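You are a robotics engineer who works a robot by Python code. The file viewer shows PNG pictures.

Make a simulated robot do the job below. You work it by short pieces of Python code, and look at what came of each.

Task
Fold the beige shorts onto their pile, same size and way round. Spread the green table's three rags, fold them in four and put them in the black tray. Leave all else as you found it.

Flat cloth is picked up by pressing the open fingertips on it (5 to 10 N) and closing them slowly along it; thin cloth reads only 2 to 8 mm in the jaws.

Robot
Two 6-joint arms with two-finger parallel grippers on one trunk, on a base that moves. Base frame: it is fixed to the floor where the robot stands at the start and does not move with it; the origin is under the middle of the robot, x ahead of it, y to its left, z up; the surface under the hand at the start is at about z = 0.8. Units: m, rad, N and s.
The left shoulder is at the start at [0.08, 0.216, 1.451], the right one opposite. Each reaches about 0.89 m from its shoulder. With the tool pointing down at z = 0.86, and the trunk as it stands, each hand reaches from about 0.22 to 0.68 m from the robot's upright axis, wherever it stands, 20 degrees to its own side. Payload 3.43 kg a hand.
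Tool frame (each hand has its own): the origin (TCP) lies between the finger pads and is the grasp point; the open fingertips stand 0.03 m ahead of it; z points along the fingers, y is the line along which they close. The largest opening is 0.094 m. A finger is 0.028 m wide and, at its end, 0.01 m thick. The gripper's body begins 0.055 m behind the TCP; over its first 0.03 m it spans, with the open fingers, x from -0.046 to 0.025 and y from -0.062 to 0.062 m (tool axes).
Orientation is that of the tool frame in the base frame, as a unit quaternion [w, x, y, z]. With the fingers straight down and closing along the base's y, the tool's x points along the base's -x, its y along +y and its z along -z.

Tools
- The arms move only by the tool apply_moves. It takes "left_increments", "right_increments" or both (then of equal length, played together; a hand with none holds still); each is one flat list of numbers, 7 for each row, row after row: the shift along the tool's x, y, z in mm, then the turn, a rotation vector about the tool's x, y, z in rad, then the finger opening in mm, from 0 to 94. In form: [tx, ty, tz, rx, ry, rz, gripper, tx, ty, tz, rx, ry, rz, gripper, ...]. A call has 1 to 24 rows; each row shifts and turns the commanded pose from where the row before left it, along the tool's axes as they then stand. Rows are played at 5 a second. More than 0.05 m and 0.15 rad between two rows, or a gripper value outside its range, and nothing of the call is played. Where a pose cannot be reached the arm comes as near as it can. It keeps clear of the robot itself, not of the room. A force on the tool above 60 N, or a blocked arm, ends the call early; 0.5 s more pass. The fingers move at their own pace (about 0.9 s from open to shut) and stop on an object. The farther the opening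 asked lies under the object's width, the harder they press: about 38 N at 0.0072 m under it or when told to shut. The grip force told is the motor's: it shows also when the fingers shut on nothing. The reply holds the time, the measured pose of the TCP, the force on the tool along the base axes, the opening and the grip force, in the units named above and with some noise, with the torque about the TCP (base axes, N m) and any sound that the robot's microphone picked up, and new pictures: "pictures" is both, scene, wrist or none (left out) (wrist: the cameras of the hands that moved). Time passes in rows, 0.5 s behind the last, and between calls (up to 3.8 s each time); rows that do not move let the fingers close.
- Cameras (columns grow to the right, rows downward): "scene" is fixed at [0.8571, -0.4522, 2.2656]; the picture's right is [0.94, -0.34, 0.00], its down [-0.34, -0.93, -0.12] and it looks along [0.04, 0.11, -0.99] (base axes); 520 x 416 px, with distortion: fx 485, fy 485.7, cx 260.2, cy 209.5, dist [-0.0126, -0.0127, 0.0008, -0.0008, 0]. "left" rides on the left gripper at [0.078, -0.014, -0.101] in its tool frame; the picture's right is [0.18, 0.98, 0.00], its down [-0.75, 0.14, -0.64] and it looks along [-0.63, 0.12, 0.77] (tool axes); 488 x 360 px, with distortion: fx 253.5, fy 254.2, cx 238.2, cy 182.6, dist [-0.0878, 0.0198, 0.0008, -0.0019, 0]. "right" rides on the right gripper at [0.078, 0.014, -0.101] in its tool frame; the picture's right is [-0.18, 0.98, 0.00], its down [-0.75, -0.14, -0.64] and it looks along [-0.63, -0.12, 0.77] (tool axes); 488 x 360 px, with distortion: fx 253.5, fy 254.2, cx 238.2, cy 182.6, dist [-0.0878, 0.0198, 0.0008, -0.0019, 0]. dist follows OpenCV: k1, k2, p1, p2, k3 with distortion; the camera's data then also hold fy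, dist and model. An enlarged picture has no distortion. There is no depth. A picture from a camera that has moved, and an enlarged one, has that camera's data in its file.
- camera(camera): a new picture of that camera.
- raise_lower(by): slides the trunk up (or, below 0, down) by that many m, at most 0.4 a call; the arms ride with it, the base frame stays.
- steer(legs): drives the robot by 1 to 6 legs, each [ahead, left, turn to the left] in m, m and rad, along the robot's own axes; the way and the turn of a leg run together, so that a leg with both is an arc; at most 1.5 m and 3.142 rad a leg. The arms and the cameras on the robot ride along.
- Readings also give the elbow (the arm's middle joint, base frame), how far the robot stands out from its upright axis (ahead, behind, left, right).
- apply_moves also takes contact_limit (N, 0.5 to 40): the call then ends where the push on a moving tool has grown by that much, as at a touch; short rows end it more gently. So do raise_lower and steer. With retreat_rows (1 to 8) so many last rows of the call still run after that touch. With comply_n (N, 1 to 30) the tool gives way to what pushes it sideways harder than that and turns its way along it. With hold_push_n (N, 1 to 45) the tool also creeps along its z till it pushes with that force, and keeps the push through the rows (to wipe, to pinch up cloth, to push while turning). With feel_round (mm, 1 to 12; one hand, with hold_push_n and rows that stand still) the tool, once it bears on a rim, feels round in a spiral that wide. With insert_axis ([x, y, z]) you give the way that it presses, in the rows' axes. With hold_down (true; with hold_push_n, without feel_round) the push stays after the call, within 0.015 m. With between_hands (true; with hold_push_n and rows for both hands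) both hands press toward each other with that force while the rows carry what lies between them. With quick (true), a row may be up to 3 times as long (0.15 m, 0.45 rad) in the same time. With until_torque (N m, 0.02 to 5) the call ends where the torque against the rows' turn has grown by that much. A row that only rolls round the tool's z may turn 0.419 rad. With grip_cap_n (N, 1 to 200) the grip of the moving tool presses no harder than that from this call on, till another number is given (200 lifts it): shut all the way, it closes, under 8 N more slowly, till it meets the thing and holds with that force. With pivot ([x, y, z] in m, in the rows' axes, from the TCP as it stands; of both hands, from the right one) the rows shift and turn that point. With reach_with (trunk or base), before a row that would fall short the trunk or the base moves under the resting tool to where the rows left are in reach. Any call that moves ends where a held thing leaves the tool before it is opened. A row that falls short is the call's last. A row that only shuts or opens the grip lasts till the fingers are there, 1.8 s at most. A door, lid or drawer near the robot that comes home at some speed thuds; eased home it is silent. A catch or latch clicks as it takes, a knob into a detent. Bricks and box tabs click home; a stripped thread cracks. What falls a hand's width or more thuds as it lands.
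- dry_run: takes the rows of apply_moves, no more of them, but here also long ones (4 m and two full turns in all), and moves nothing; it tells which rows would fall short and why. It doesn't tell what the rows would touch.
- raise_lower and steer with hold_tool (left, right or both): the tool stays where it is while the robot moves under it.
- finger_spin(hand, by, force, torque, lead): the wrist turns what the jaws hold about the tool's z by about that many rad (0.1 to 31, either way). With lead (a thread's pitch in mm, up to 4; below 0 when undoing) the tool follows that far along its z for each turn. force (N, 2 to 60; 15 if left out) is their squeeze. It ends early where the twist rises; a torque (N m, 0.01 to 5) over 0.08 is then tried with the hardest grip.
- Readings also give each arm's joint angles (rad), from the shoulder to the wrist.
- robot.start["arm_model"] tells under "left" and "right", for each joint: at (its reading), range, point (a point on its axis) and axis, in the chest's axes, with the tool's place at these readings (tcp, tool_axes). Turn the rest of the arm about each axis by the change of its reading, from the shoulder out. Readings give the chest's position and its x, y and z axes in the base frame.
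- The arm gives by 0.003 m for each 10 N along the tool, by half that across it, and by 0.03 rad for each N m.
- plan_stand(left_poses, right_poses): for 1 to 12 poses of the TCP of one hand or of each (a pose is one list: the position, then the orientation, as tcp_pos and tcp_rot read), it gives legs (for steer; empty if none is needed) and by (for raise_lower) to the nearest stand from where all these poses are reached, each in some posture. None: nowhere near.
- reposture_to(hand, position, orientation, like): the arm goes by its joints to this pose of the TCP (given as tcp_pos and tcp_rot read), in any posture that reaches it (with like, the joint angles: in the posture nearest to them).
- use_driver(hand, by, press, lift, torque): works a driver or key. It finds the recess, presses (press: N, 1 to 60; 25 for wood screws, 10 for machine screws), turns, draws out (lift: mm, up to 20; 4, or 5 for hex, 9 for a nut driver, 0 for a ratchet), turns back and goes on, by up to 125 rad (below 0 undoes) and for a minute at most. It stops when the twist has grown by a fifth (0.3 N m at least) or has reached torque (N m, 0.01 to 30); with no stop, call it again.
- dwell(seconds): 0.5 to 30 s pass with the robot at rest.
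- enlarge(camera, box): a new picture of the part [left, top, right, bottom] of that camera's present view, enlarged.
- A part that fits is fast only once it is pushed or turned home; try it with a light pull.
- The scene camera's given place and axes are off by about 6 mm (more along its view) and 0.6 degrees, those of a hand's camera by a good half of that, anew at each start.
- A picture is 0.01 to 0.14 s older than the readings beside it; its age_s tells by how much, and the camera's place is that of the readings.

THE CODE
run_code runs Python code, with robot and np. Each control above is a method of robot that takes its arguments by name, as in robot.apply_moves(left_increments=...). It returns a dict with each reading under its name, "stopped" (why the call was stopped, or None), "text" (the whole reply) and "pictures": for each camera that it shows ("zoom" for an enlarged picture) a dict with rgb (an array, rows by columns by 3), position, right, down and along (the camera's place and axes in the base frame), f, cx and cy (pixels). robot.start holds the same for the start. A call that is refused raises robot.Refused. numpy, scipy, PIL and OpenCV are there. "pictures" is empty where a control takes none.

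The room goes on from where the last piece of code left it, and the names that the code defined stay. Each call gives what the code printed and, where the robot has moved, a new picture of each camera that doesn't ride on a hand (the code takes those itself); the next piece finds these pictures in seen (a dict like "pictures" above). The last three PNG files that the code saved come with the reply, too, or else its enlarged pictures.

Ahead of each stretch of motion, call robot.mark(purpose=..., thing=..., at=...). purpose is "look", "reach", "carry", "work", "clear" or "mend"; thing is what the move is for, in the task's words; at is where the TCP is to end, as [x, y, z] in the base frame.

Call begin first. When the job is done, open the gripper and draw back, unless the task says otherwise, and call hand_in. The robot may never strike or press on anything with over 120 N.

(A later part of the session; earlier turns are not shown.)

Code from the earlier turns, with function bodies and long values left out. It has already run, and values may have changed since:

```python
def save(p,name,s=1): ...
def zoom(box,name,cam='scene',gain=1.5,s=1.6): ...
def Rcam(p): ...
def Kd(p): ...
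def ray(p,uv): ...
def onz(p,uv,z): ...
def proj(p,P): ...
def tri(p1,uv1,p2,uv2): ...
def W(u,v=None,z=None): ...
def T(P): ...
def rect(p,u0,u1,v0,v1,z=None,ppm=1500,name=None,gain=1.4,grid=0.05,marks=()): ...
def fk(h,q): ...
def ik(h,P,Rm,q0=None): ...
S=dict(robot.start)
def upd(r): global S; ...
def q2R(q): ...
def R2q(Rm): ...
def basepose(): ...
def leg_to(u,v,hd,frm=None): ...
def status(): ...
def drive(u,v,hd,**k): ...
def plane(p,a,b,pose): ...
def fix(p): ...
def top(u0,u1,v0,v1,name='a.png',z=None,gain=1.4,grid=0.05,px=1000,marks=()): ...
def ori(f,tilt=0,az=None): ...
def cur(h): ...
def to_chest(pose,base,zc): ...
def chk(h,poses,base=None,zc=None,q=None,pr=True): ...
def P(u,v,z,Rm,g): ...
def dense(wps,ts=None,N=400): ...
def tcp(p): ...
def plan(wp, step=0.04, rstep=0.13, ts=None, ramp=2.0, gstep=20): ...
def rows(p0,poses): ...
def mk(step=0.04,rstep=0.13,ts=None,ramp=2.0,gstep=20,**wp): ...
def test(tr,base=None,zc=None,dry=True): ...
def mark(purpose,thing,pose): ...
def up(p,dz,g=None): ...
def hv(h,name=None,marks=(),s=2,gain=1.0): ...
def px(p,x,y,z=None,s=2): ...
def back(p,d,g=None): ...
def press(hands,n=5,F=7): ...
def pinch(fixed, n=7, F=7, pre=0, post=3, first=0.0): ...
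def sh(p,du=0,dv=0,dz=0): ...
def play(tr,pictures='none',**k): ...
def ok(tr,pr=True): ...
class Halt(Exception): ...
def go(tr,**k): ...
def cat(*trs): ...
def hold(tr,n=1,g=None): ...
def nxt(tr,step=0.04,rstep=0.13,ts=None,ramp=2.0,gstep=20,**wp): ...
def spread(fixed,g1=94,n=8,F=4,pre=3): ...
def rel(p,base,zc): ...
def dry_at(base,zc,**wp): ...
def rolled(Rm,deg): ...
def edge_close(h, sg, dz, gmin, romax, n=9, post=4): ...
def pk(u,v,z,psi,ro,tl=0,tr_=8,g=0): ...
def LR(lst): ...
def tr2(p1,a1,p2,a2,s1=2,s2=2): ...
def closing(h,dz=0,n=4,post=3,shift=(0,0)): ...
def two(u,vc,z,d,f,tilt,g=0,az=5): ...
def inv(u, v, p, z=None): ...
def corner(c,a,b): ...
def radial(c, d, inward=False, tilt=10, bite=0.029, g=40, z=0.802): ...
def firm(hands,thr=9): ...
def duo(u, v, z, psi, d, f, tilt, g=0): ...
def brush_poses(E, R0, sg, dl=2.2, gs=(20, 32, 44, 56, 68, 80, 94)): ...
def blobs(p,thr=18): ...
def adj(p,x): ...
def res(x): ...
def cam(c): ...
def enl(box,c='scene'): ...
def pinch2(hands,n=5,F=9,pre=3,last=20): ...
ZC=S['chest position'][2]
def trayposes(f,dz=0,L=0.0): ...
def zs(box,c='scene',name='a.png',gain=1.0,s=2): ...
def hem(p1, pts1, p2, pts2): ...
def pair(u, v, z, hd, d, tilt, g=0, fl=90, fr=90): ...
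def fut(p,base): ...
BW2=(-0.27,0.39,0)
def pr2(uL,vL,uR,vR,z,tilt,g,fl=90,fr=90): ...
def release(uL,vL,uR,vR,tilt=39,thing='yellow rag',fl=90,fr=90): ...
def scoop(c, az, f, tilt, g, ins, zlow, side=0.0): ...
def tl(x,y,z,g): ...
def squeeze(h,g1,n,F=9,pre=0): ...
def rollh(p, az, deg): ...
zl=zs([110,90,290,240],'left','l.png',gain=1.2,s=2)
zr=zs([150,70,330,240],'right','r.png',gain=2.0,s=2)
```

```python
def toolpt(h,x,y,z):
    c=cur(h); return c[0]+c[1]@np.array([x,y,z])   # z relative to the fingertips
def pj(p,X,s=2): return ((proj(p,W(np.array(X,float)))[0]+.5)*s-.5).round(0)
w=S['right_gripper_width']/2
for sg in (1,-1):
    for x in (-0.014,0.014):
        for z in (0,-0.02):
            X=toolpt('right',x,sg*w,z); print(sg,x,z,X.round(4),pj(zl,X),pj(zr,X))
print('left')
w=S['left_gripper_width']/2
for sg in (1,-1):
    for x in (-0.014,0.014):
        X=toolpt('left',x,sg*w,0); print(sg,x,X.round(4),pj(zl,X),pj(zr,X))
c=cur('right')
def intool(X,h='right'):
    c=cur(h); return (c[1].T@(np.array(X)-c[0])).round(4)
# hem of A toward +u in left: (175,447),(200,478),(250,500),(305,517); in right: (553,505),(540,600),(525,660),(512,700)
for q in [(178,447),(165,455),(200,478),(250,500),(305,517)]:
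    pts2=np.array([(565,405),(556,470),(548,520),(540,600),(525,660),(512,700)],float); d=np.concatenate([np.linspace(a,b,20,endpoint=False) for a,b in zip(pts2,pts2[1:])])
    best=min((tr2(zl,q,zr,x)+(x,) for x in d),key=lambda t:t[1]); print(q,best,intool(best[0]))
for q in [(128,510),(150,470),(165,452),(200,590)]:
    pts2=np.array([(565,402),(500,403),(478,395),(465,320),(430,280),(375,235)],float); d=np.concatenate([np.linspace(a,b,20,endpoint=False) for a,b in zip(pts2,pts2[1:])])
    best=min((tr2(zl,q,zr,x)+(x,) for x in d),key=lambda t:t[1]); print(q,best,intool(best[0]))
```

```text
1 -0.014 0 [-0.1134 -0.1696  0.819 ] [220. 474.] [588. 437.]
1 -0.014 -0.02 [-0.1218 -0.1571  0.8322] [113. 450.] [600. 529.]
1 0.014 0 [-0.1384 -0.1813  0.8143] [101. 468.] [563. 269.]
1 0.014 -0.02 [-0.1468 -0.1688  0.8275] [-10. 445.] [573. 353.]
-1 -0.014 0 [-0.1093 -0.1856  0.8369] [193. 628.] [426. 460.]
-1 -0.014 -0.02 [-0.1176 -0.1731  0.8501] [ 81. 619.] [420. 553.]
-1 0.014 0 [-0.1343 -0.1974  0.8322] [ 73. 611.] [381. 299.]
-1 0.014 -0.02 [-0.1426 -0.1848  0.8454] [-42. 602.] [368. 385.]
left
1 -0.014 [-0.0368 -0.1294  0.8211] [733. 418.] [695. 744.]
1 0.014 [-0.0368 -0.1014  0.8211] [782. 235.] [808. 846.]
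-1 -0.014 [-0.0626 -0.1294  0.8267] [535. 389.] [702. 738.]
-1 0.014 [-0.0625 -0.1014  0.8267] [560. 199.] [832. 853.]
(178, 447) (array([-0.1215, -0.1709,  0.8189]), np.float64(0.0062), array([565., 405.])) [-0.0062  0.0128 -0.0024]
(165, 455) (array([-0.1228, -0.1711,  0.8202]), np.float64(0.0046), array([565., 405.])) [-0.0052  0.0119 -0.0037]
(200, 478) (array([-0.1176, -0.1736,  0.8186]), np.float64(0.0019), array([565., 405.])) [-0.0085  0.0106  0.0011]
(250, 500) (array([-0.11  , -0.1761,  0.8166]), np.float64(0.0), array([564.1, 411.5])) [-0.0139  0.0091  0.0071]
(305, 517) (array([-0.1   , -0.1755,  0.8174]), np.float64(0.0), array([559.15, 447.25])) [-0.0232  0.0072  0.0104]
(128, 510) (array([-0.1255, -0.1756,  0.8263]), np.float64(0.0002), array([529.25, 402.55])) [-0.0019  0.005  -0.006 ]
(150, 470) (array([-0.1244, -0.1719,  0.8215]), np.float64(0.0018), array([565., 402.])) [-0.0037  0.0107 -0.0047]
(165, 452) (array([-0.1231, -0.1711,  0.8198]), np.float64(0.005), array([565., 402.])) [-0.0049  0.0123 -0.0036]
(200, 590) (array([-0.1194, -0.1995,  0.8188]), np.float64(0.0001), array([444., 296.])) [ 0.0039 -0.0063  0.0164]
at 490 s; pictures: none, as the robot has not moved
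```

```python
cl=cur('left'); cr=cur('right')
l1=(cl[0]+[0.001,0,0.024],cl[1],32.)
r1=(cr[0]+[0.002,-0.001,0.001],cr[1],19.); r2=(cr[0]+[0.009,-0.002,0.0015],cr[1],16.)
tr={'left':[(cl[0]+[0.0003,0,0.006],cl[1],27.),(cl[0]+[0.0007,0,0.015],cl[1],32.),l1,l1],'right':[(cr[0]+[0.0005,0,0.0005],cr[1],21.),r1,(cr[0]+[0.006,-0.0015,0.0015],cr[1],16.),r2]}
mark('mend','red rag',r2); go(tr); status()
zl0,zr0=zl,zr
zl=zs([110,90,290,240],'left','l.png',gain=1.2,s=2)
zr=zs([150,70,330,240],'right','r.png',gain=2.0,s=2)
```

```text
t 490.9 stopped None base [ -0.321   0.333 -89.846] chest z 1.43
left tcp [-0.0416 -0.1146  0.8771] z [-0.22 -0.   -0.98] y [ 0.98  0.   -0.22] F [-0.1  2.2 -0.8] w 0.0325 gf 0.2 q [ 0.29  0.07  0.    1.64  0.21 -1.76 -0.26] elb [-0.09  0.19  1.07]
right tcp [-0.1282 -0.1662  0.8469] z [ 0.42 -0.63 -0.66] y [-0.17  0.66 -0.73] F [-0.1  1.9 -0.5] w 0.0162 gf 0.0 q [-0.84  0.27  0.    1.07 -0.38 -0.54 -0.84] elb [-0.44  0.16  1.09]
at 491 s; pictures: scene, l.png, r.png
```

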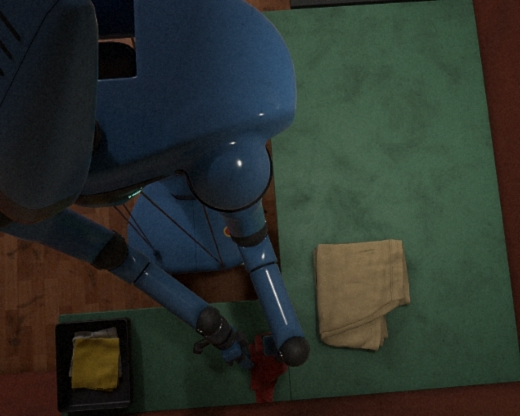

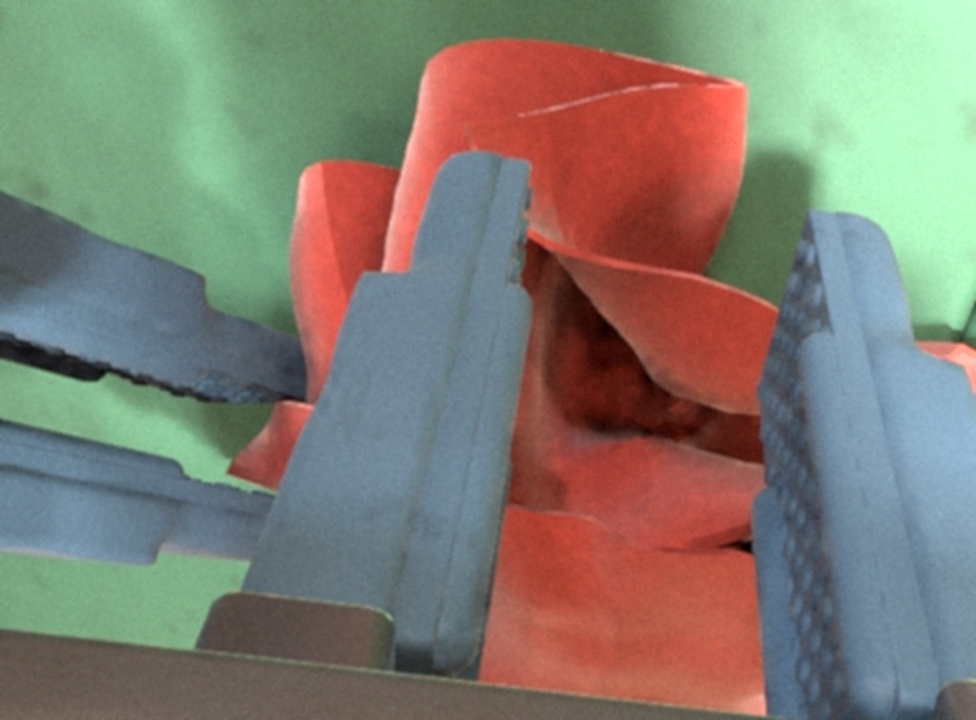

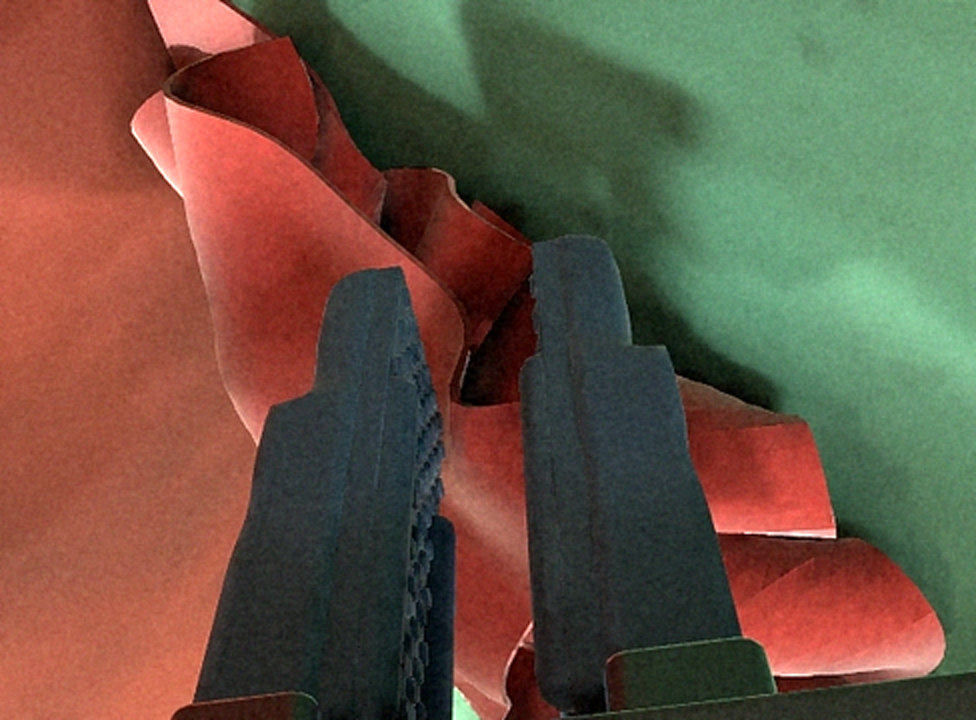

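```python
w=S['right_gripper_width']/2
for sg in (1,-1):
    for x in (-0.014,0.014):
        for z in (0,-0.02):
            X=toolpt('right',x,sg*w,z); print(sg,x,z,X.round(4),pj(zl,X),pj(zr,X))
X,e=tr2(zl,(228,472+30),zr,(455,402+28)); print(X,e,intool(X))
print('B tip',tr2(zl0,(430,217),zl,(467,125)))
print('fold +v end',tr2(zl0,(727,145),zl,(746,86)))
print('roll corner',tr2(zl0,(372,113),zl,(427,62)))
print('fold -v',tr2(zl0,(697,322),zl,(706,272)))
for z in (0.81,0.82,0.83):
    print(z,px(zl,467,125,z),px(zl,746,86,z),px(zl,427,62,z),px(zl,706,272,z),px(zl,545,245,z))
ps=zs([235,320,305,410],'scene','a.png',gain=2.2)
pl=hv('left',gain=1.1)
```

```text
1 -0.014 0 [-0.1045 -0.1738  0.8235] [318. 439.] [562. 441.]
1 -0.014 -0.02 [-0.1129 -0.1613  0.8367] [230. 414.] [571. 532.]
1 0.014 0 [-0.1295 -0.1855  0.8188] [203. 435.] [534. 274.]
1 0.014 -0.02 [-0.1379 -0.173   0.832 ] [111. 412.] [540. 358.]
-1 -0.014 0 [-0.1018 -0.1845  0.8354] [303. 531.] [455. 456.]
-1 -0.014 -0.02 [-0.1101 -0.172   0.8486] [213. 515.] [451. 548.]
-1 0.014 0 [-0.1267 -0.1962  0.8307] [187. 522.] [413. 293.]
-1 0.014 -0.02 [-0.1351 -0.1837  0.8439] [ 93. 506.] [404. 379.]
[-0.1148 -0.1821  0.8367] 0.0011 [-0.0036 -0.0053 -0.0078]
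B tip (array([-0.0755, -0.1014,  0.8377]), np.float64(0.0029))
fold +v end (array([-0.0476, -0.1039,  0.7957]), np.float64(0.0003))
roll corner (array([-0.0983, -0.1131,  0.7965]), np.float64(0.0006))
fold -v (array([-0.0527, -0.1801,  0.7235]), np.float64(0.001))
0.81 [-0.0862 -0.1152  0.81  ] [-0.0463 -0.0982  0.81  ] [-0.093  -0.1071  0.81  ] [-0.0459 -0.1288  0.81  ] [-0.072  -0.1319  0.81  ]
0.82 [-0.0829 -0.1101  0.82  ] [-0.0454 -0.0942  0.82  ] [-0.0892 -0.1025  0.82  ] [-0.0451 -0.1229  0.82  ] [-0.0695 -0.1257  0.82  ]
0.83 [-0.0795 -0.105   0.83  ] [-0.0446 -0.0901  0.83  ] [-0.0855 -0.0979  0.83  ] [-0.0443 -0.1169  0.83  ] [-0.0671 -0.1196  0.83  ]
at 491 s; pictures: a.png, l.png
```

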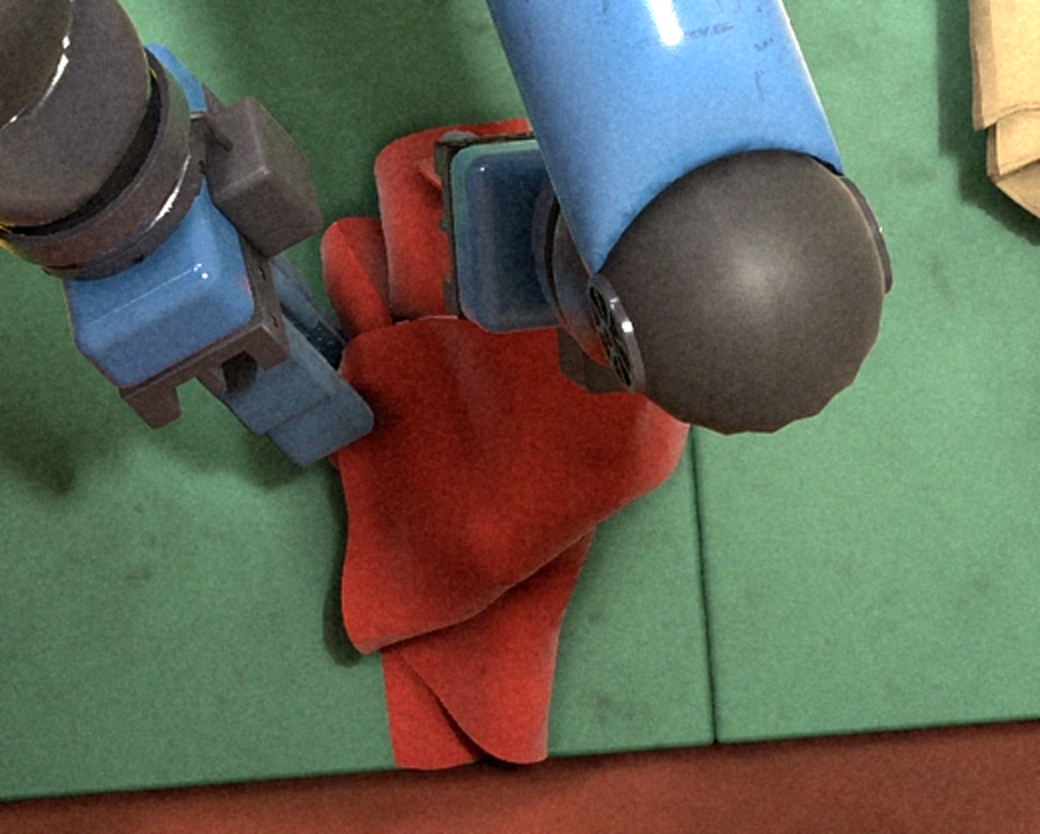

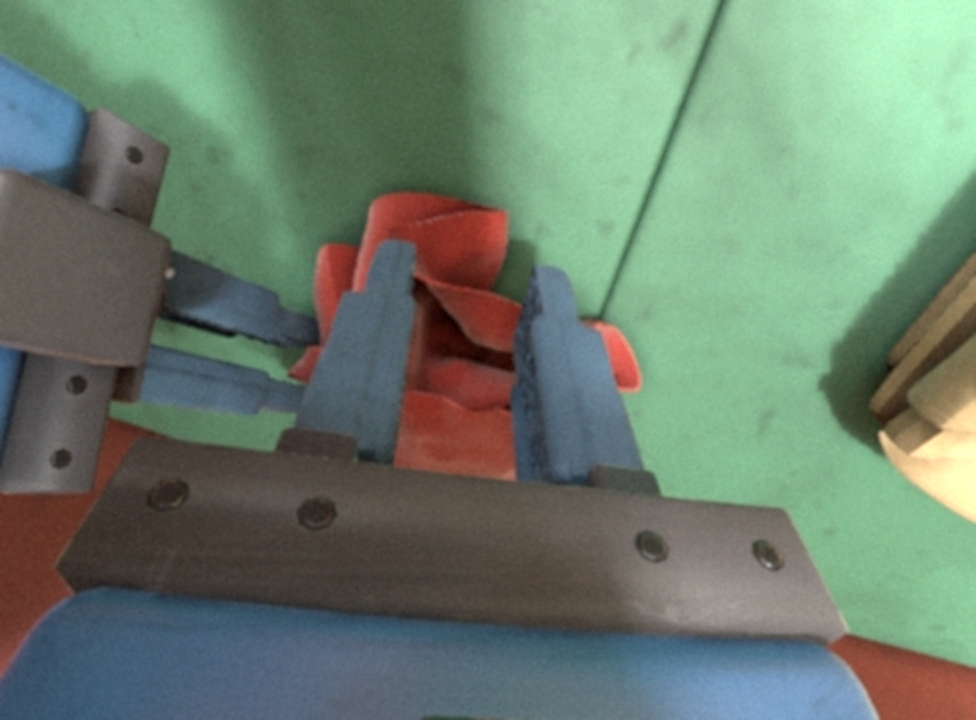

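```python
ps=zs([245,326,285,358],'scene','a.png',gain=2.4)
zl2=zs([150,85,260,166],'left','l.png',gain=1.1,s=2)
print(px(ps,100,100,0.82))
```

```text
[-0.1075 -0.0825  0.82  ]
at 491 s; pictures: a.png, l.png
```

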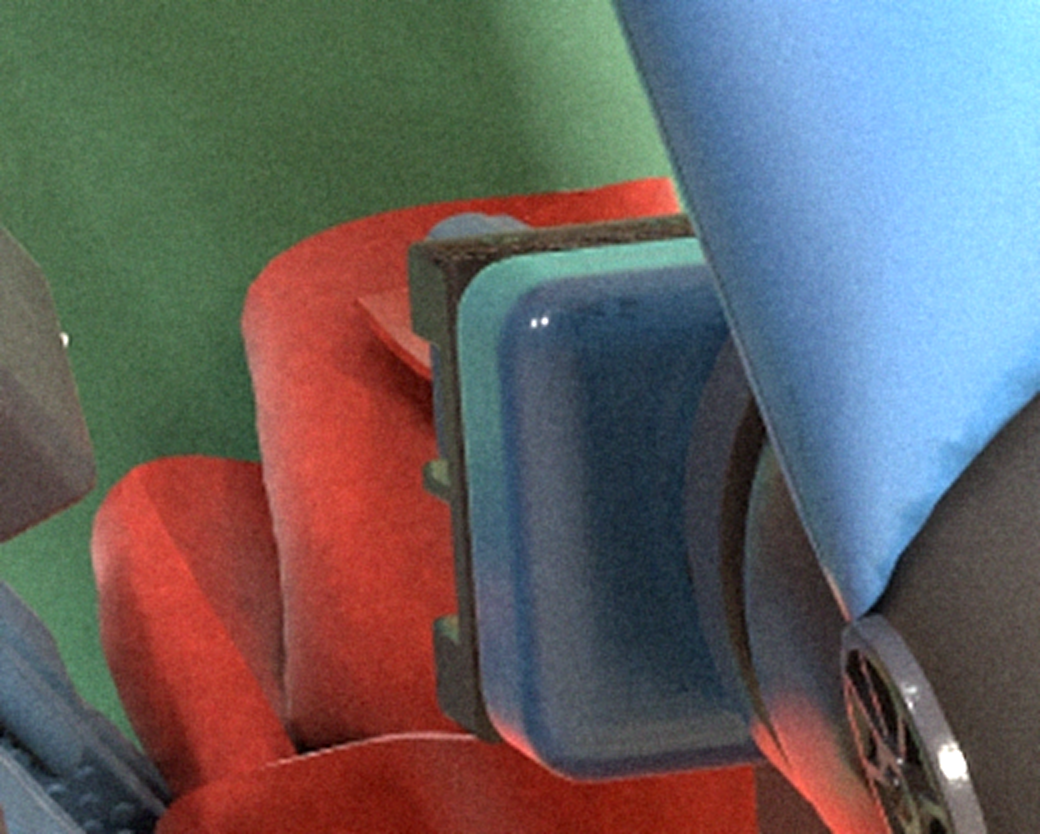

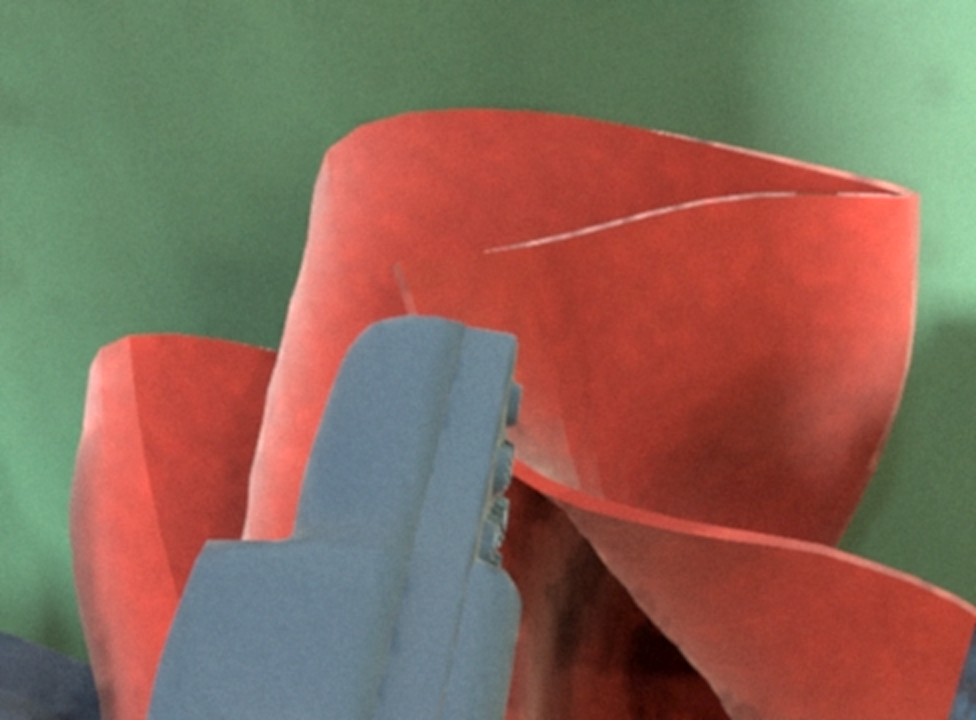

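```python
for nm,qs,ql in [('tip',(358,298),(396,262)),('rollcorner',(250,285),(328,152)),('roll2',(133,465),(130,337))]:
    print(nm)
    for z in (0.81,0.82,0.83,0.84):
        print('  ',px(ps,*qs,z)-[0.010,0.010,0],px(zl2,*ql,z))
for z in (0.81,0.82,0.83,0.84):
    print(z,[px(zl2,*q,z).tolist() for q in [(918,195),(760,196),(500,250),(515,465),(600,503),(830,550),(970,615)]])
print(px(ps,432,375,0.835)-[0.01,0.01,0])
```

```text
tip
   [-0.0904 -0.1178  0.81  ] [-0.0866 -0.1148  0.81  ]
   [-0.0903 -0.1164  0.82  ] [-0.0832 -0.1097  0.82  ]
   [-0.0902 -0.1149  0.83  ] [-0.0798 -0.1047  0.83  ]
   [-0.0902 -0.1135  0.84  ] [-0.0765 -0.0996  0.84  ]
rollcorner
   [-0.1024 -0.1155  0.81  ] [-0.0928 -0.1071  0.81  ]
   [-0.1023 -0.114   0.82  ] [-0.089  -0.1025  0.82  ]
   [-0.1021 -0.1126  0.83  ] [-0.0853 -0.0979  0.83  ]
   [-0.102  -0.1112  0.84  ] [-0.0815 -0.0933  0.84  ]
roll2
   [-0.117  -0.1342  0.81  ] [-0.1097 -0.1281  0.81  ]
   [-0.1168 -0.1326  0.82  ] [-0.1049 -0.1222  0.82  ]
   [-0.1165 -0.1311  0.83  ] [-0.1001 -0.1163  0.83  ]
   [-0.1163 -0.1295  0.84  ] [-0.0953 -0.1104  0.84  ]
0.81 [[-0.0462, -0.0982, 0.81], [-0.058, -0.1014, 0.81], [-0.078, -0.1114, 0.81], [-0.0748, -0.1302, 0.81], [-0.067, -0.1316, 0.81], [-0.0468, -0.1301, 0.81], [-0.0339, -0.1326, 0.81]]
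0.82 [[-0.0453, -0.0941, 0.82], [-0.0565, -0.0972, 0.82], [-0.0752, -0.1065, 0.82], [-0.0721, -0.1242, 0.82], [-0.0648, -0.1255, 0.82], [-0.0459, -0.124, 0.82], [-0.0338, -0.1264, 0.82]]
0.83 [[-0.0445, -0.0901, 0.83], [-0.0549, -0.093, 0.83], [-0.0723, -0.1017, 0.83], [-0.0695, -0.1182, 0.83], [-0.0627, -0.1194, 0.83], [-0.045, -0.118, 0.83], [-0.0337, -0.1202, 0.83]]
0.84 [[-0.0436, -0.0861, 0.84], [-0.0533, -0.0887, 0.84], [-0.0695, -0.0968, 0.84], [-0.0669, -0.1121, 0.84], [-0.0605, -0.1133, 0.84], [-0.0441, -0.112, 0.84], [-0.0336, -0.1141, 0.84]]
[-0.0827 -0.1231  0.835 ]
at 491 s; pictures: none, as the robot has not moved
```

```python
RB=ori(-90,11,180)
def lb(u,z,g,v=-0.1085):
    return (np.array([u,v,z])+RB[:,1]*g/2000,RB,float(g))
cr=cur('right'); rc=(cr[0]+[0.001,-0.0015,-0.001],cr[1],0.)
L=[lb(-0.074,0.850,42,-0.112),lb(-0.084,0.846,48),lb(-0.0855,0.836,48),lb(-0.0855,0.827,48),lb(-0.0850,0.8230,48),lb(-0.0850,0.8230,48)]
R=[(cr[0]+[0.0005,-0.001,-0.0005],cr[1],13.),rc,rc,rc,rc,rc]
mark('reach','red rag',L[-1]); go({'left':L,'right':R}); status()
zl3=zs([110,90,290,240],'left','l.png',gain=1.2,s=2)
zr3=zs([150,70,330,240],'right','r.png',gain=2.0,s=2)
```

```text
t 492.2 stopped None base [ -0.321   0.333 -89.846] chest z 1.43
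left tcp [-0.0561 -0.1088  0.8482] z [-0.19  0.01 -0.98] y [ 0.98  0.   -0.19] F [0.7 1.5 0.2] w 0.0484 gf 0.0 q [ 0.24  0.04  0.    1.58  0.18 -1.67 -0.23] elb [-0.09  0.2   1.07]
right tcp [-0.1269 -0.1676  0.8457] z [ 0.42 -0.63 -0.66] y [-0.17  0.66 -0.73] F [ 1.6  2.7 -0.9] w 0.002 gf 12.4 q [-0.84  0.28  0.    1.05 -0.39 -0.53 -0.83] elb [-0.44  0.16  1.09]
at 492 s; pictures: scene, l.png, r.png
```

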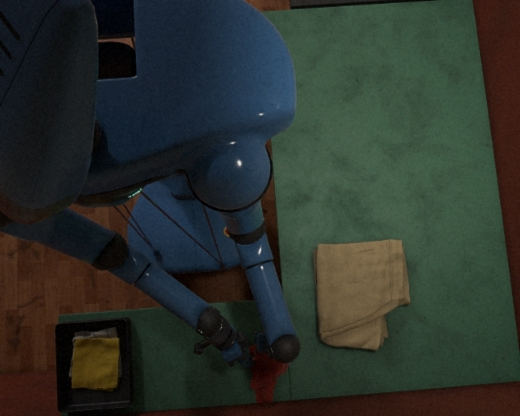

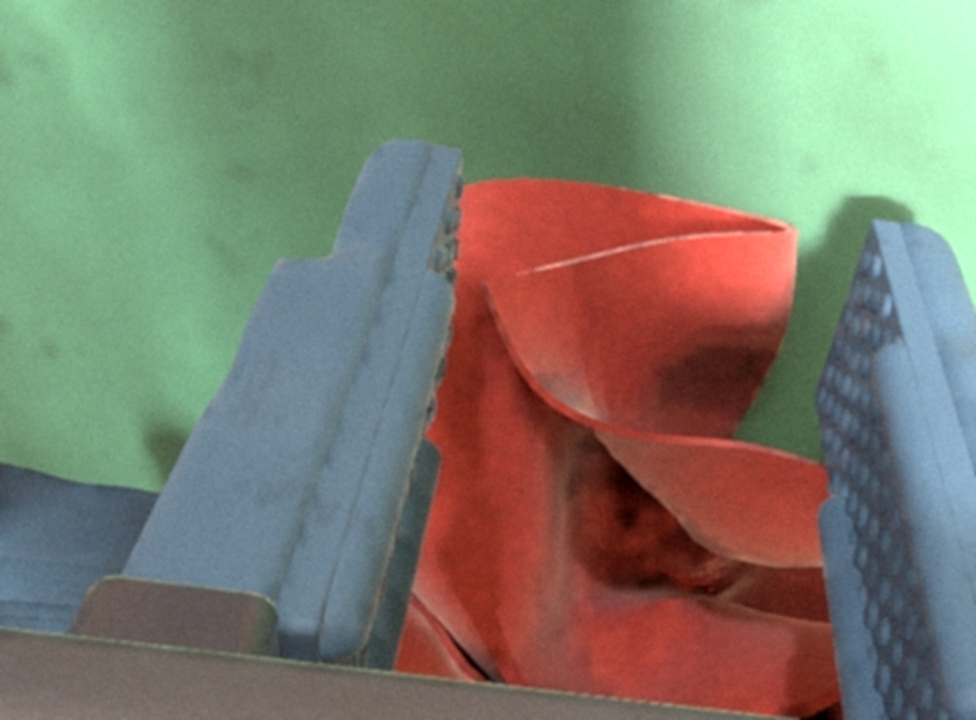

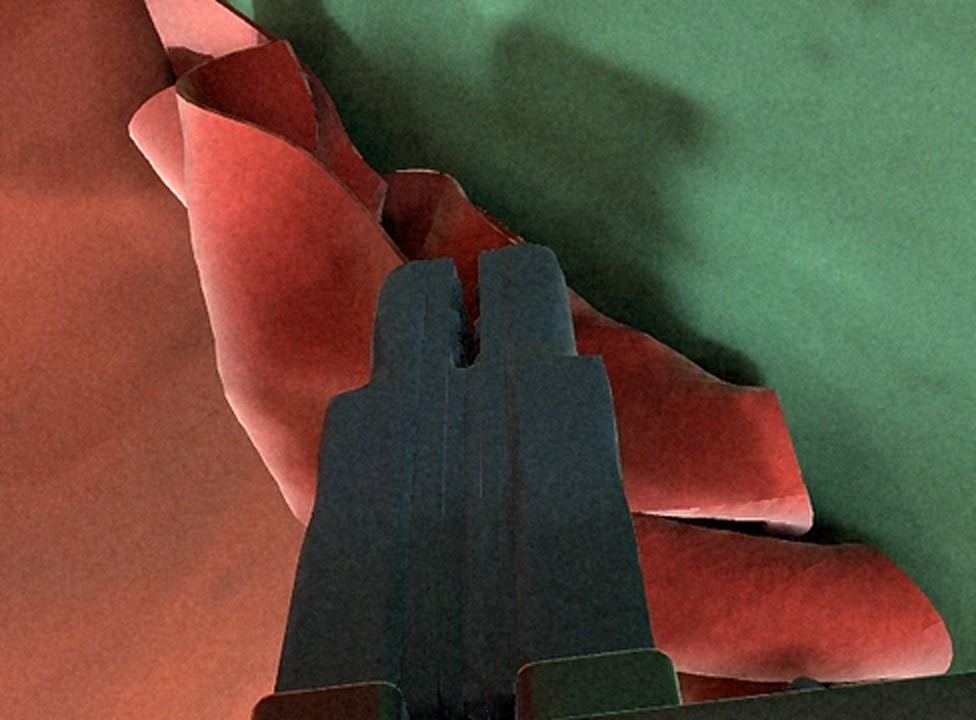

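```python
v=-0.1105
L=[lb(-0.081,0.8230,45,-0.109),lb(-0.076,0.8240,41,-0.110),lb(-0.071,0.8275,37,v),lb(-0.066,0.8310,33,v),lb(-0.060,0.8335,27,v),lb(-0.055,0.834,22,v)]
mark('reach','red rag',L[-1]); go({'left':L}); status()
zl4=zs([130,90,290,220],'left','l.png',gain=1.2,s=2)
```

```text
t 493.8 stopped None base [ -0.321   0.333 -89.846] chest z 1.43
left tcp [-0.0389 -0.1107  0.8617] z [-0.19 -0.01 -0.98] y [ 0.98  0.   -0.19] F [ 1.1  1.6 -1.1] w 0.0223 gf 0.1 q [ 0.28  0.06  0.    1.61  0.19 -1.71 -0.26] elb [-0.09  0.2   1.07]
right tcp [-0.1269 -0.1676  0.8456] z [ 0.42 -0.63 -0.66] y [-0.17  0.66 -0.73] F [ 1.4  2.6 -0.7] w 0.002 gf 12.7 q [-0.84  0.28  0.    1.05 -0.39 -0.53 -0.83] elb [-0.44  0.16  1.09]
at 494 s; pictures: scene, l.png
```

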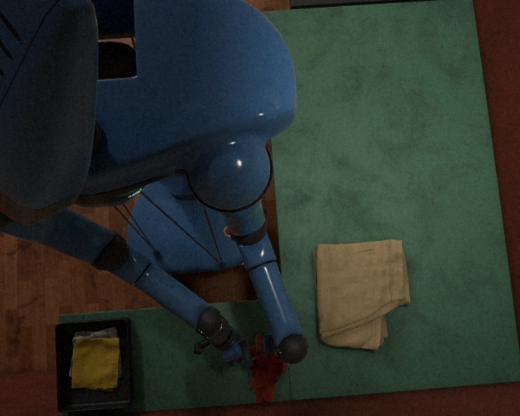

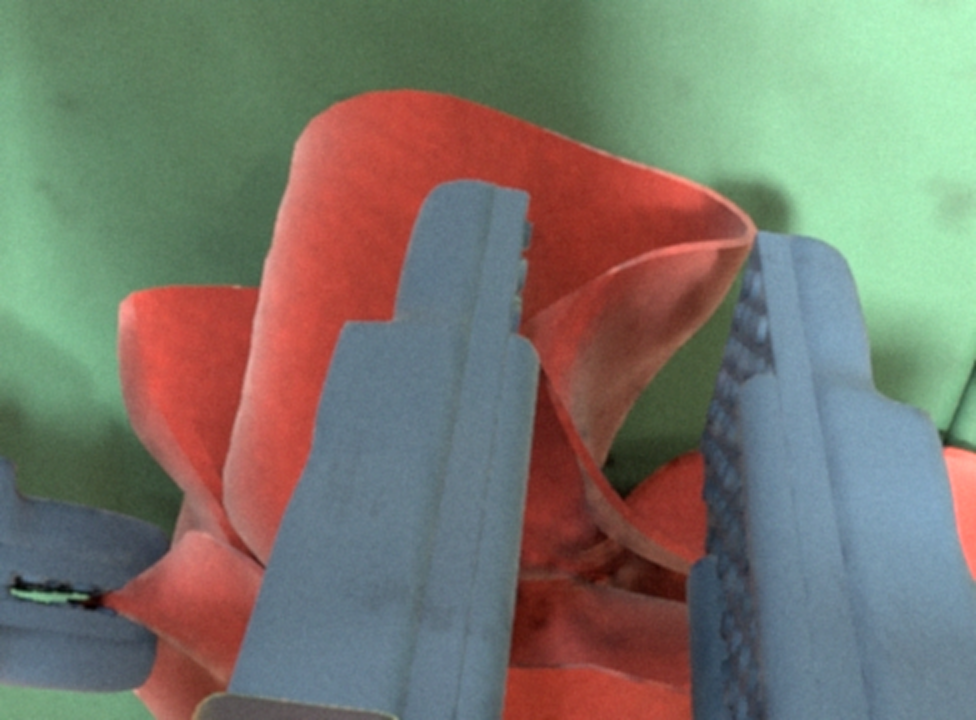

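```python
L=[lb(-0.0570,0.8325,25,v),lb(-0.0570,0.8275,25,v),lb(-0.0555,0.8245,21,v),lb(-0.051,0.8245,14,v),lb(-0.0445,0.8238,0,v),lb(-0.0445,0.8238,0,v),lb(-0.0445,0.8238,0,v),lb(-0.0445,0.8238,0,v)]
mark('reach','red rag',L[-1]); go({'left':L}); status()
zl5=zs([130,90,290,220],'left','l.png',gain=1.2,s=2)
```

```text
>> ['left_mean force: [1.43, 0.98, -0.6]', 'right_mean force: [2.17, 2.11, -0.87]']
t 496.4 stopped None base [ -0.321   0.333 -89.846] chest z 1.43
left tcp [-0.0385 -0.1105  0.8528] z [-0.19  0.01 -0.98] y [ 0.98 -0.01 -0.19] F [ 1.1  1.3 -0.6] w 0.002 gf 38.2 q [ 0.28  0.06  0.    1.57  0.18 -1.7  -0.28] elb [-0.09  0.19  1.07]
right tcp [-0.1269 -0.1676  0.8456] z [ 0.42 -0.63 -0.66] y [-0.17  0.66 -0.73] F [ 1.5  2.7 -0.8] w 0.002 gf 12.8 q [-0.84  0.28  0.    1.05 -0.39 -0.53 -0.83] elb [-0.44  0.16  1.09]
at 496 s; pictures: scene, l.png
```

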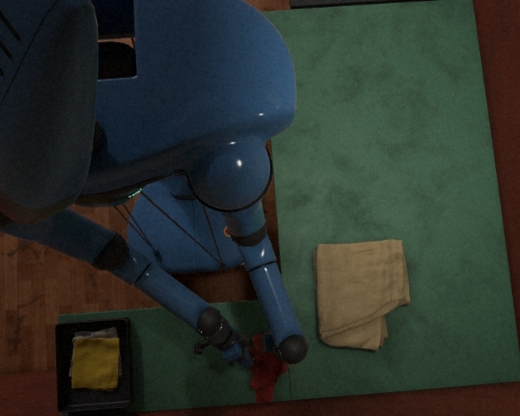

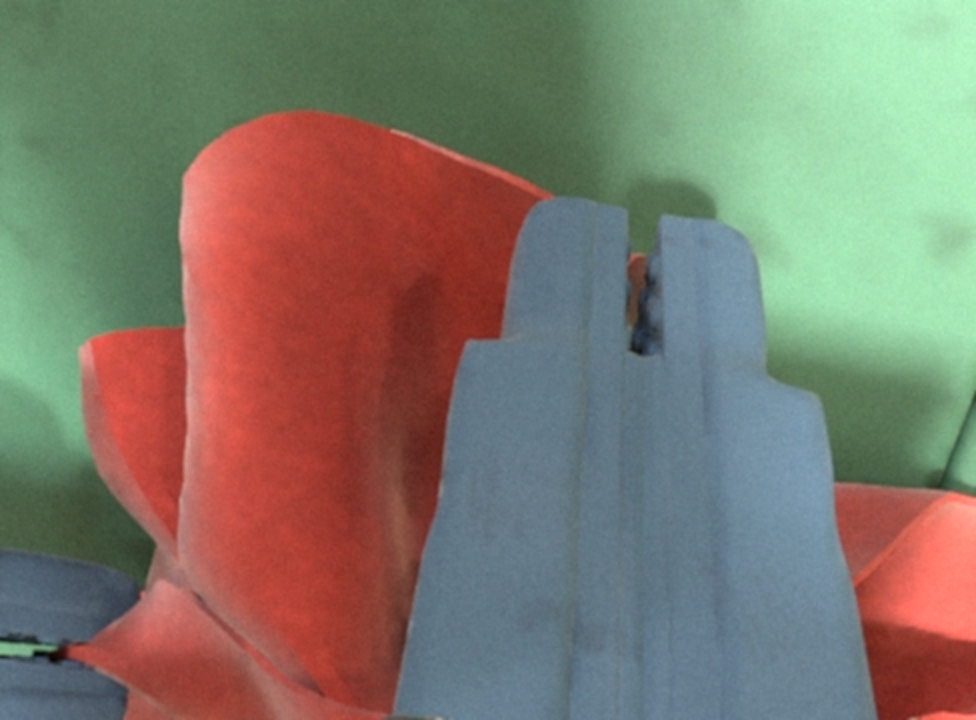

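```python
cl=cur('left'); cr=cur('right')
w1=(P(-0.040,-0.115,0.90,ori(-112,12,-150),0),P(-0.130,-0.183,0.90,ori(17,45,-72),0))
w2=(P(-0.060,-0.140,1.03,ori(-152,26,-102),0),P(-0.215,-0.175,1.03,ori(6,41,-84),0))
w3=pair(-0.27,-0.17,1.14,-90,0.20,39,fl=-90,fr=90)
tr=mk(step=0.035,rstep=0.12,**LR([w1,w2,w3]))
print(len(tr['left'])); test(tr)
print([round(float(np.linalg.norm(a[0]-b[0])),3) for a,b in zip(tr['left'],tr['right'])])
```

```text
17
left 17 rows; ik err 0.0000 margin 0.11 dq 0.11 elbow z 1.07 bad [] q [-0.24  0.12  2.45 -0.15 -1.9  -1.44]
right 17 rows; ik err 0.0000 margin 0.10 dq 0.16 elbow z 1.08 bad [] q [-0.54  0.2   2.33 -0.35 -1.91 -1.25]
every row is in reach
[0.105, 0.107, 0.112, 0.117, 0.126, 0.136, 0.147, 0.159, 0.172, 0.184, 0.197, 0.208, 0.211, 0.209, 0.205, 0.201, 0.2]
at 496 s; pictures: scene
```

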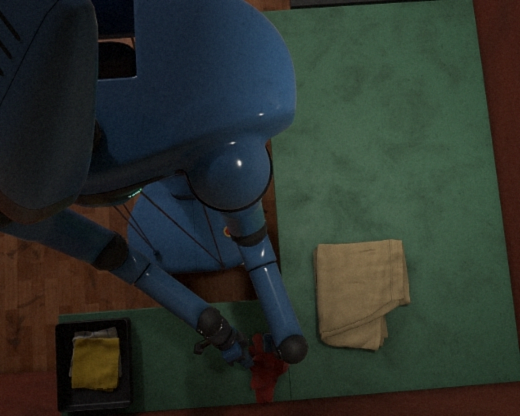

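```python
mark('work','red rag',tr['right'][-1]); go(tr); status()
pl=hv('left',gain=1.2); pr=hv('right',gain=1.6)
ps=zs([120,290,330,416],'scene','a.png',gain=2.0)
```

```text
t 500.3 stopped None base [ -0.321   0.333 -89.846] chest z 1.43
left tcp [-0.171  -0.1502  1.1632] z [ 0.   -0.63 -0.77] y [ 0.01 -0.77  0.63] F [ 0.7  0.1 -0.8] w 0.002 gf 37.9 q [-0.24  0.11  0.    2.46 -0.15 -1.9  -1.44] elb [-0.13  0.18  1.07]
right tcp [-0.371  -0.1537  1.163 ] z [ 0.01 -0.62 -0.78] y [-0.    0.78 -0.62] F [-0.5  0.5 -0.9] w 0.002 gf 12.3 q [-0.54  0.21  0.    2.33 -0.34 -1.92 -1.25] elb [-0.48  0.16  1.08]
at 502 s; pictures: scene, l.png, r.png, a.png
```

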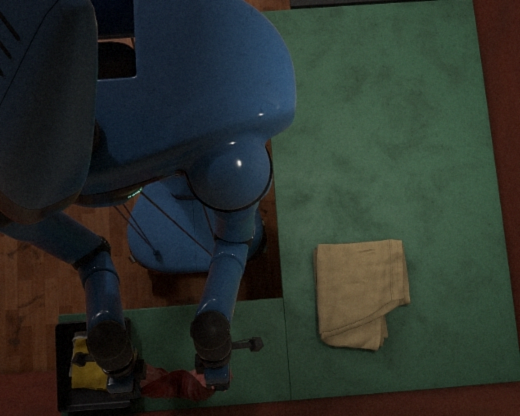

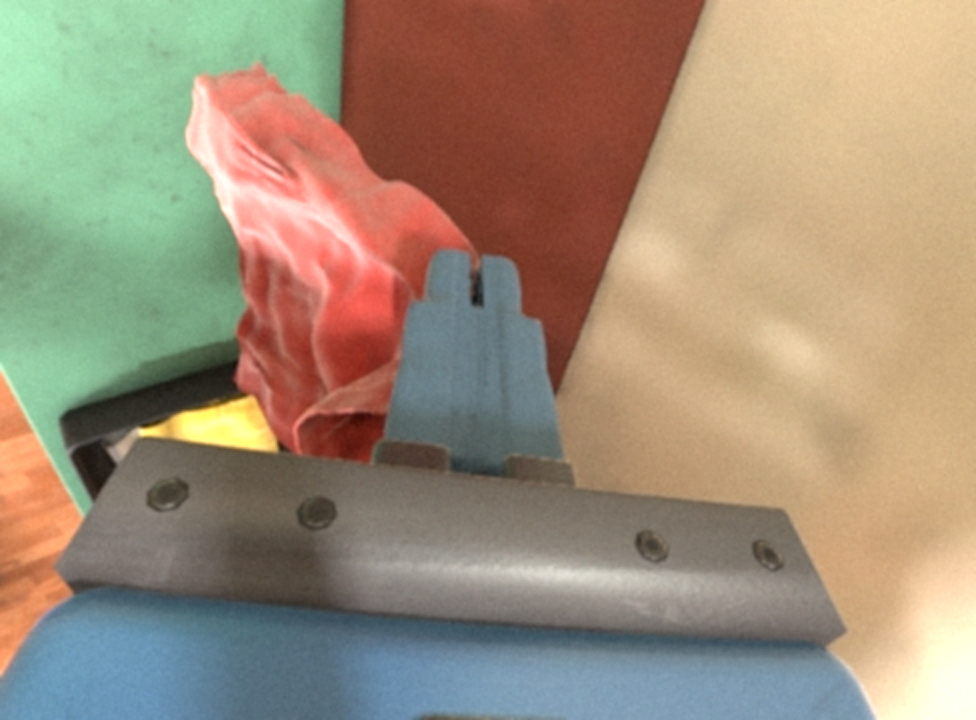

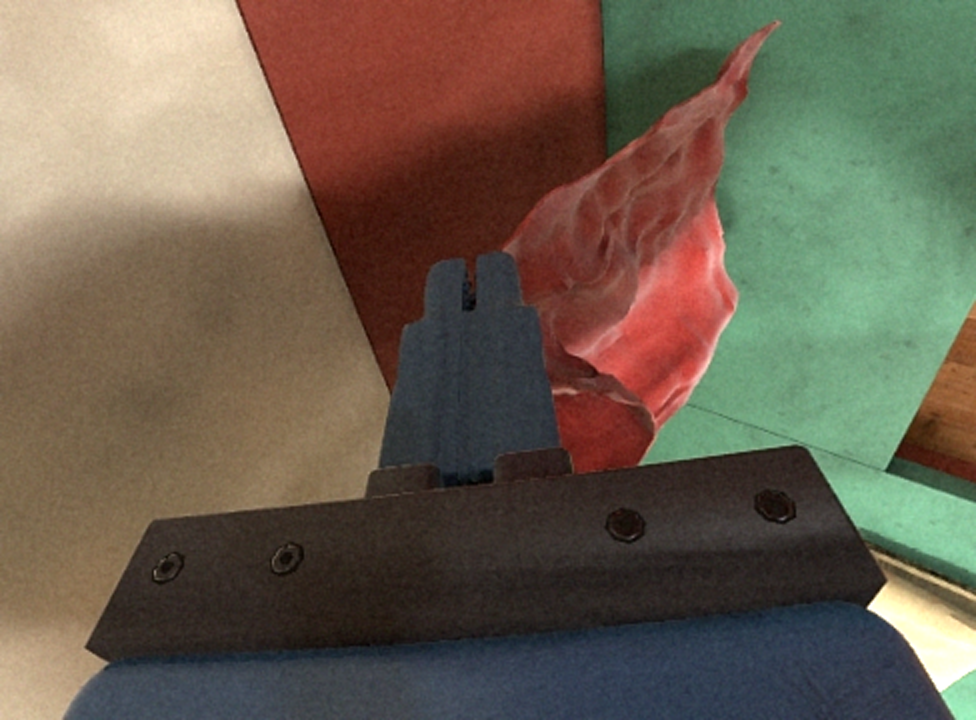

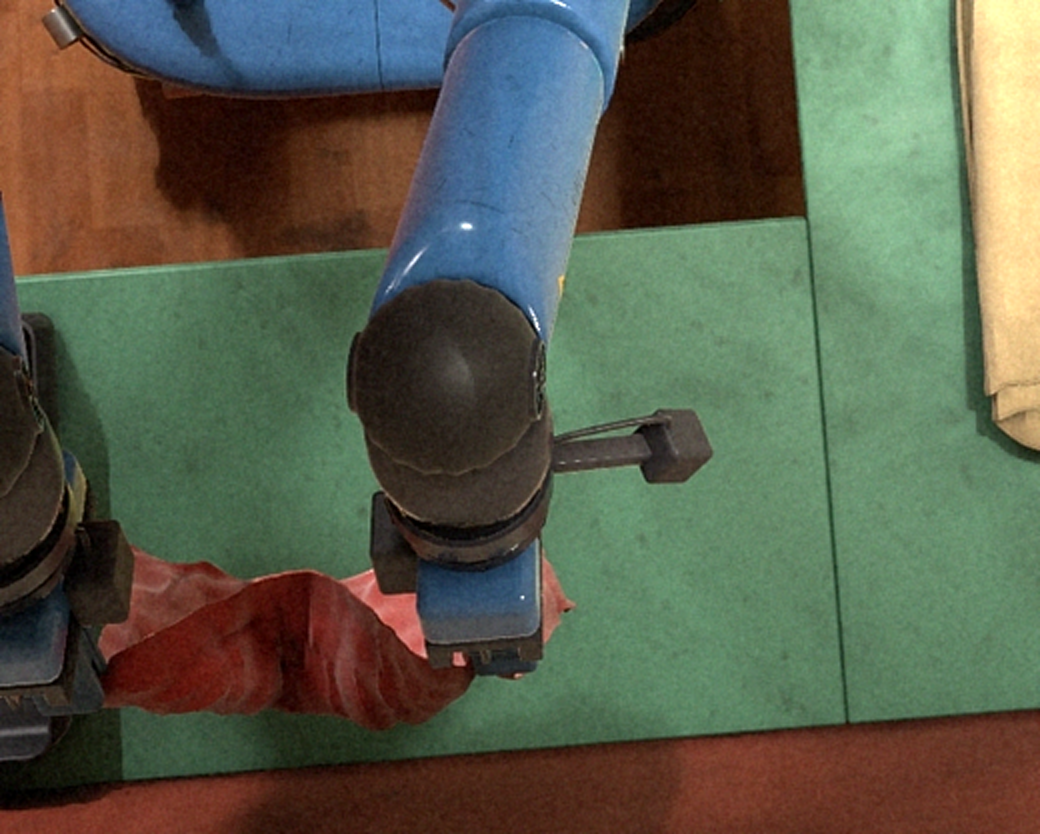

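```python
print('left corner',tr2(pl,(260,65),ps,(575,605)))
print('left corner b',tr2(pl,(260,65),pr,(737,300)))
for z in (0.82,0.85,0.88,0.91):
    print(z,px(pr,778,22,z),px(pl,260,65,z),px(ps,575,605,z),px(pl,238,380,z),px(pr,737,300,z))
print('right corner',tr2(pr,(778,22),pl,(236,382)))
```

```text
left corner (array([-0.1474, -0.1815,  0.9497]), np.float64(0.0028))
left corner b (array([-0.1749, -0.1973,  0.8317]), np.float64(0.0485))
0.82 [-0.3904 -0.1747  0.82  ] [-0.1753 -0.227   0.82  ] [-0.1538 -0.2106  0.82  ] [-0.4645 -0.1827  0.82  ] [-0.1755 -0.1754  0.82  ]
0.85 [-0.395  -0.1682  0.85  ] [-0.1691 -0.2162  0.85  ] [-0.1521 -0.2041  0.85  ] [-0.437  -0.1752  0.85  ] [-0.196  -0.1688  0.85  ]
0.88 [-0.3996 -0.1616  0.88  ] [-0.1628 -0.2054  0.88  ] [-0.1504 -0.1976  0.88  ] [-0.4095 -0.1677  0.88  ] [-0.2165 -0.1622  0.88  ]
0.91 [-0.4042 -0.155   0.91  ] [-0.1566 -0.1946  0.91  ] [-0.1487 -0.1911  0.91  ] [-0.382  -0.1602  0.91  ] [-0.237  -0.1556  0.91  ]
right corner (array([-0.4011, -0.1613,  0.8905]), np.float64(0.0038))
at 502 s; pictures: none, as the robot has not moved
```

```python
hem(pr,[(745,92),(724,130),(716,200),(726,260),(737,300),(715,350),(688,400)],pl,[(236,382),(240,325),(248,300),(240,250),(215,185),(188,140),(195,80),(260,65)])
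```

```text
(745, 92) (array([-0.3212, -0.2167,  0.7181]), np.float64(0.0))
(724, 130) (array([-0.3373, -0.1873,  0.8713]), np.float64(0.0009))
(716, 200) (array([-0.2085, -0.2383,  0.6971]), np.float64(0.0012))
(726, 260) (array([-0.2942, -0.1544,  0.9578]), np.float64(0.0))
(737, 300) (array([-0.2162, -0.1623,  0.8796]), np.float64(0.0001))
(715, 350) (array([-0.2196, -0.156 ,  0.9471]), np.float64(0.0))
(688, 400) (array([-0.1539, -0.1735,  0.9357]), np.float64(0.0002))
at 502 s; pictures: none, as the robot has not moved
```

```python
w=pair(-0.275,-0.185,1.16,-90,0.23,43,fl=-90,fr=90)
tr=mk(step=0.02,rstep=0.08,**LR([w])); test(tr)
lay=[pair(0.42,0.42,1.08,0,0.24,30,fl=-90),pair(0.32,0.42,0.97,0,0.25,33,fl=-90),pair(0.22,0.42,0.885,0,0.25,36,fl=-90),pair(0.13,0.42,0.815,0,0.25,38,fl=-90)]
print(dry_at(BW2,ZC,**LR(lay)))
```

```text
left 3 rows; ik err 0.0000 margin 0.11 dq 0.02 elbow z 1.08 bad [] q [-0.2   0.15  2.46 -0.14 -1.86 -1.47]
right 3 rows; ik err 0.0000 margin 0.11 dq 0.03 elbow z 1.08 bad [] q [-0.48  0.21  2.37 -0.34 -1.87 -1.31]
every row is in reach
every row is in reach
at 504 s; pictures: scene
```

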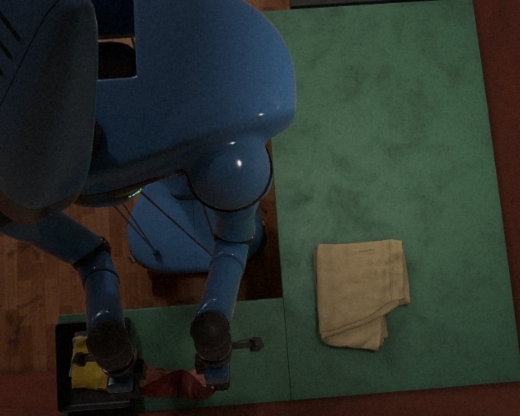

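```python
mark('work','red rag',tr['right'][-1]); go(tr)
e=P(0.248,0.39-0.07,1.16,ori(90,43,0),0)
mark('carry','red rag',e); r=drive(*BW2); status()
pl=hv('left',gain=1.2); pr=hv('right',gain=1.6)
ps=top(0.0,0.6,-0.2,0.7,'a.png',z=0.85,gain=1.8)
```

```text
t 509.2 stopped None base [-0.275  0.387 -0.751] chest z 1.43
left tcp [0.226  0.5426 1.182 ] z [ 0.68 -0.01 -0.73] y [ 0.73 -0.02  0.68] F [-0.8  1.3 -0.8] w 0.002 gf 38.2 q [-0.2   0.14  0.    2.47 -0.14 -1.86 -1.48] elb [-0.1   0.58  1.08]
right tcp [0.2211 0.3128 1.1821] z [ 0.69 -0.02 -0.73] y [-0.73  0.01 -0.69] F [-0.8  0.8 -0.4] w 0.002 gf 12.8 q [-0.5   0.2   0.    2.37 -0.36 -1.87 -1.3 ] elb [-0.1   0.22  1.08]
at 510 s; pictures: scene, l.png, r.png, a.png
```

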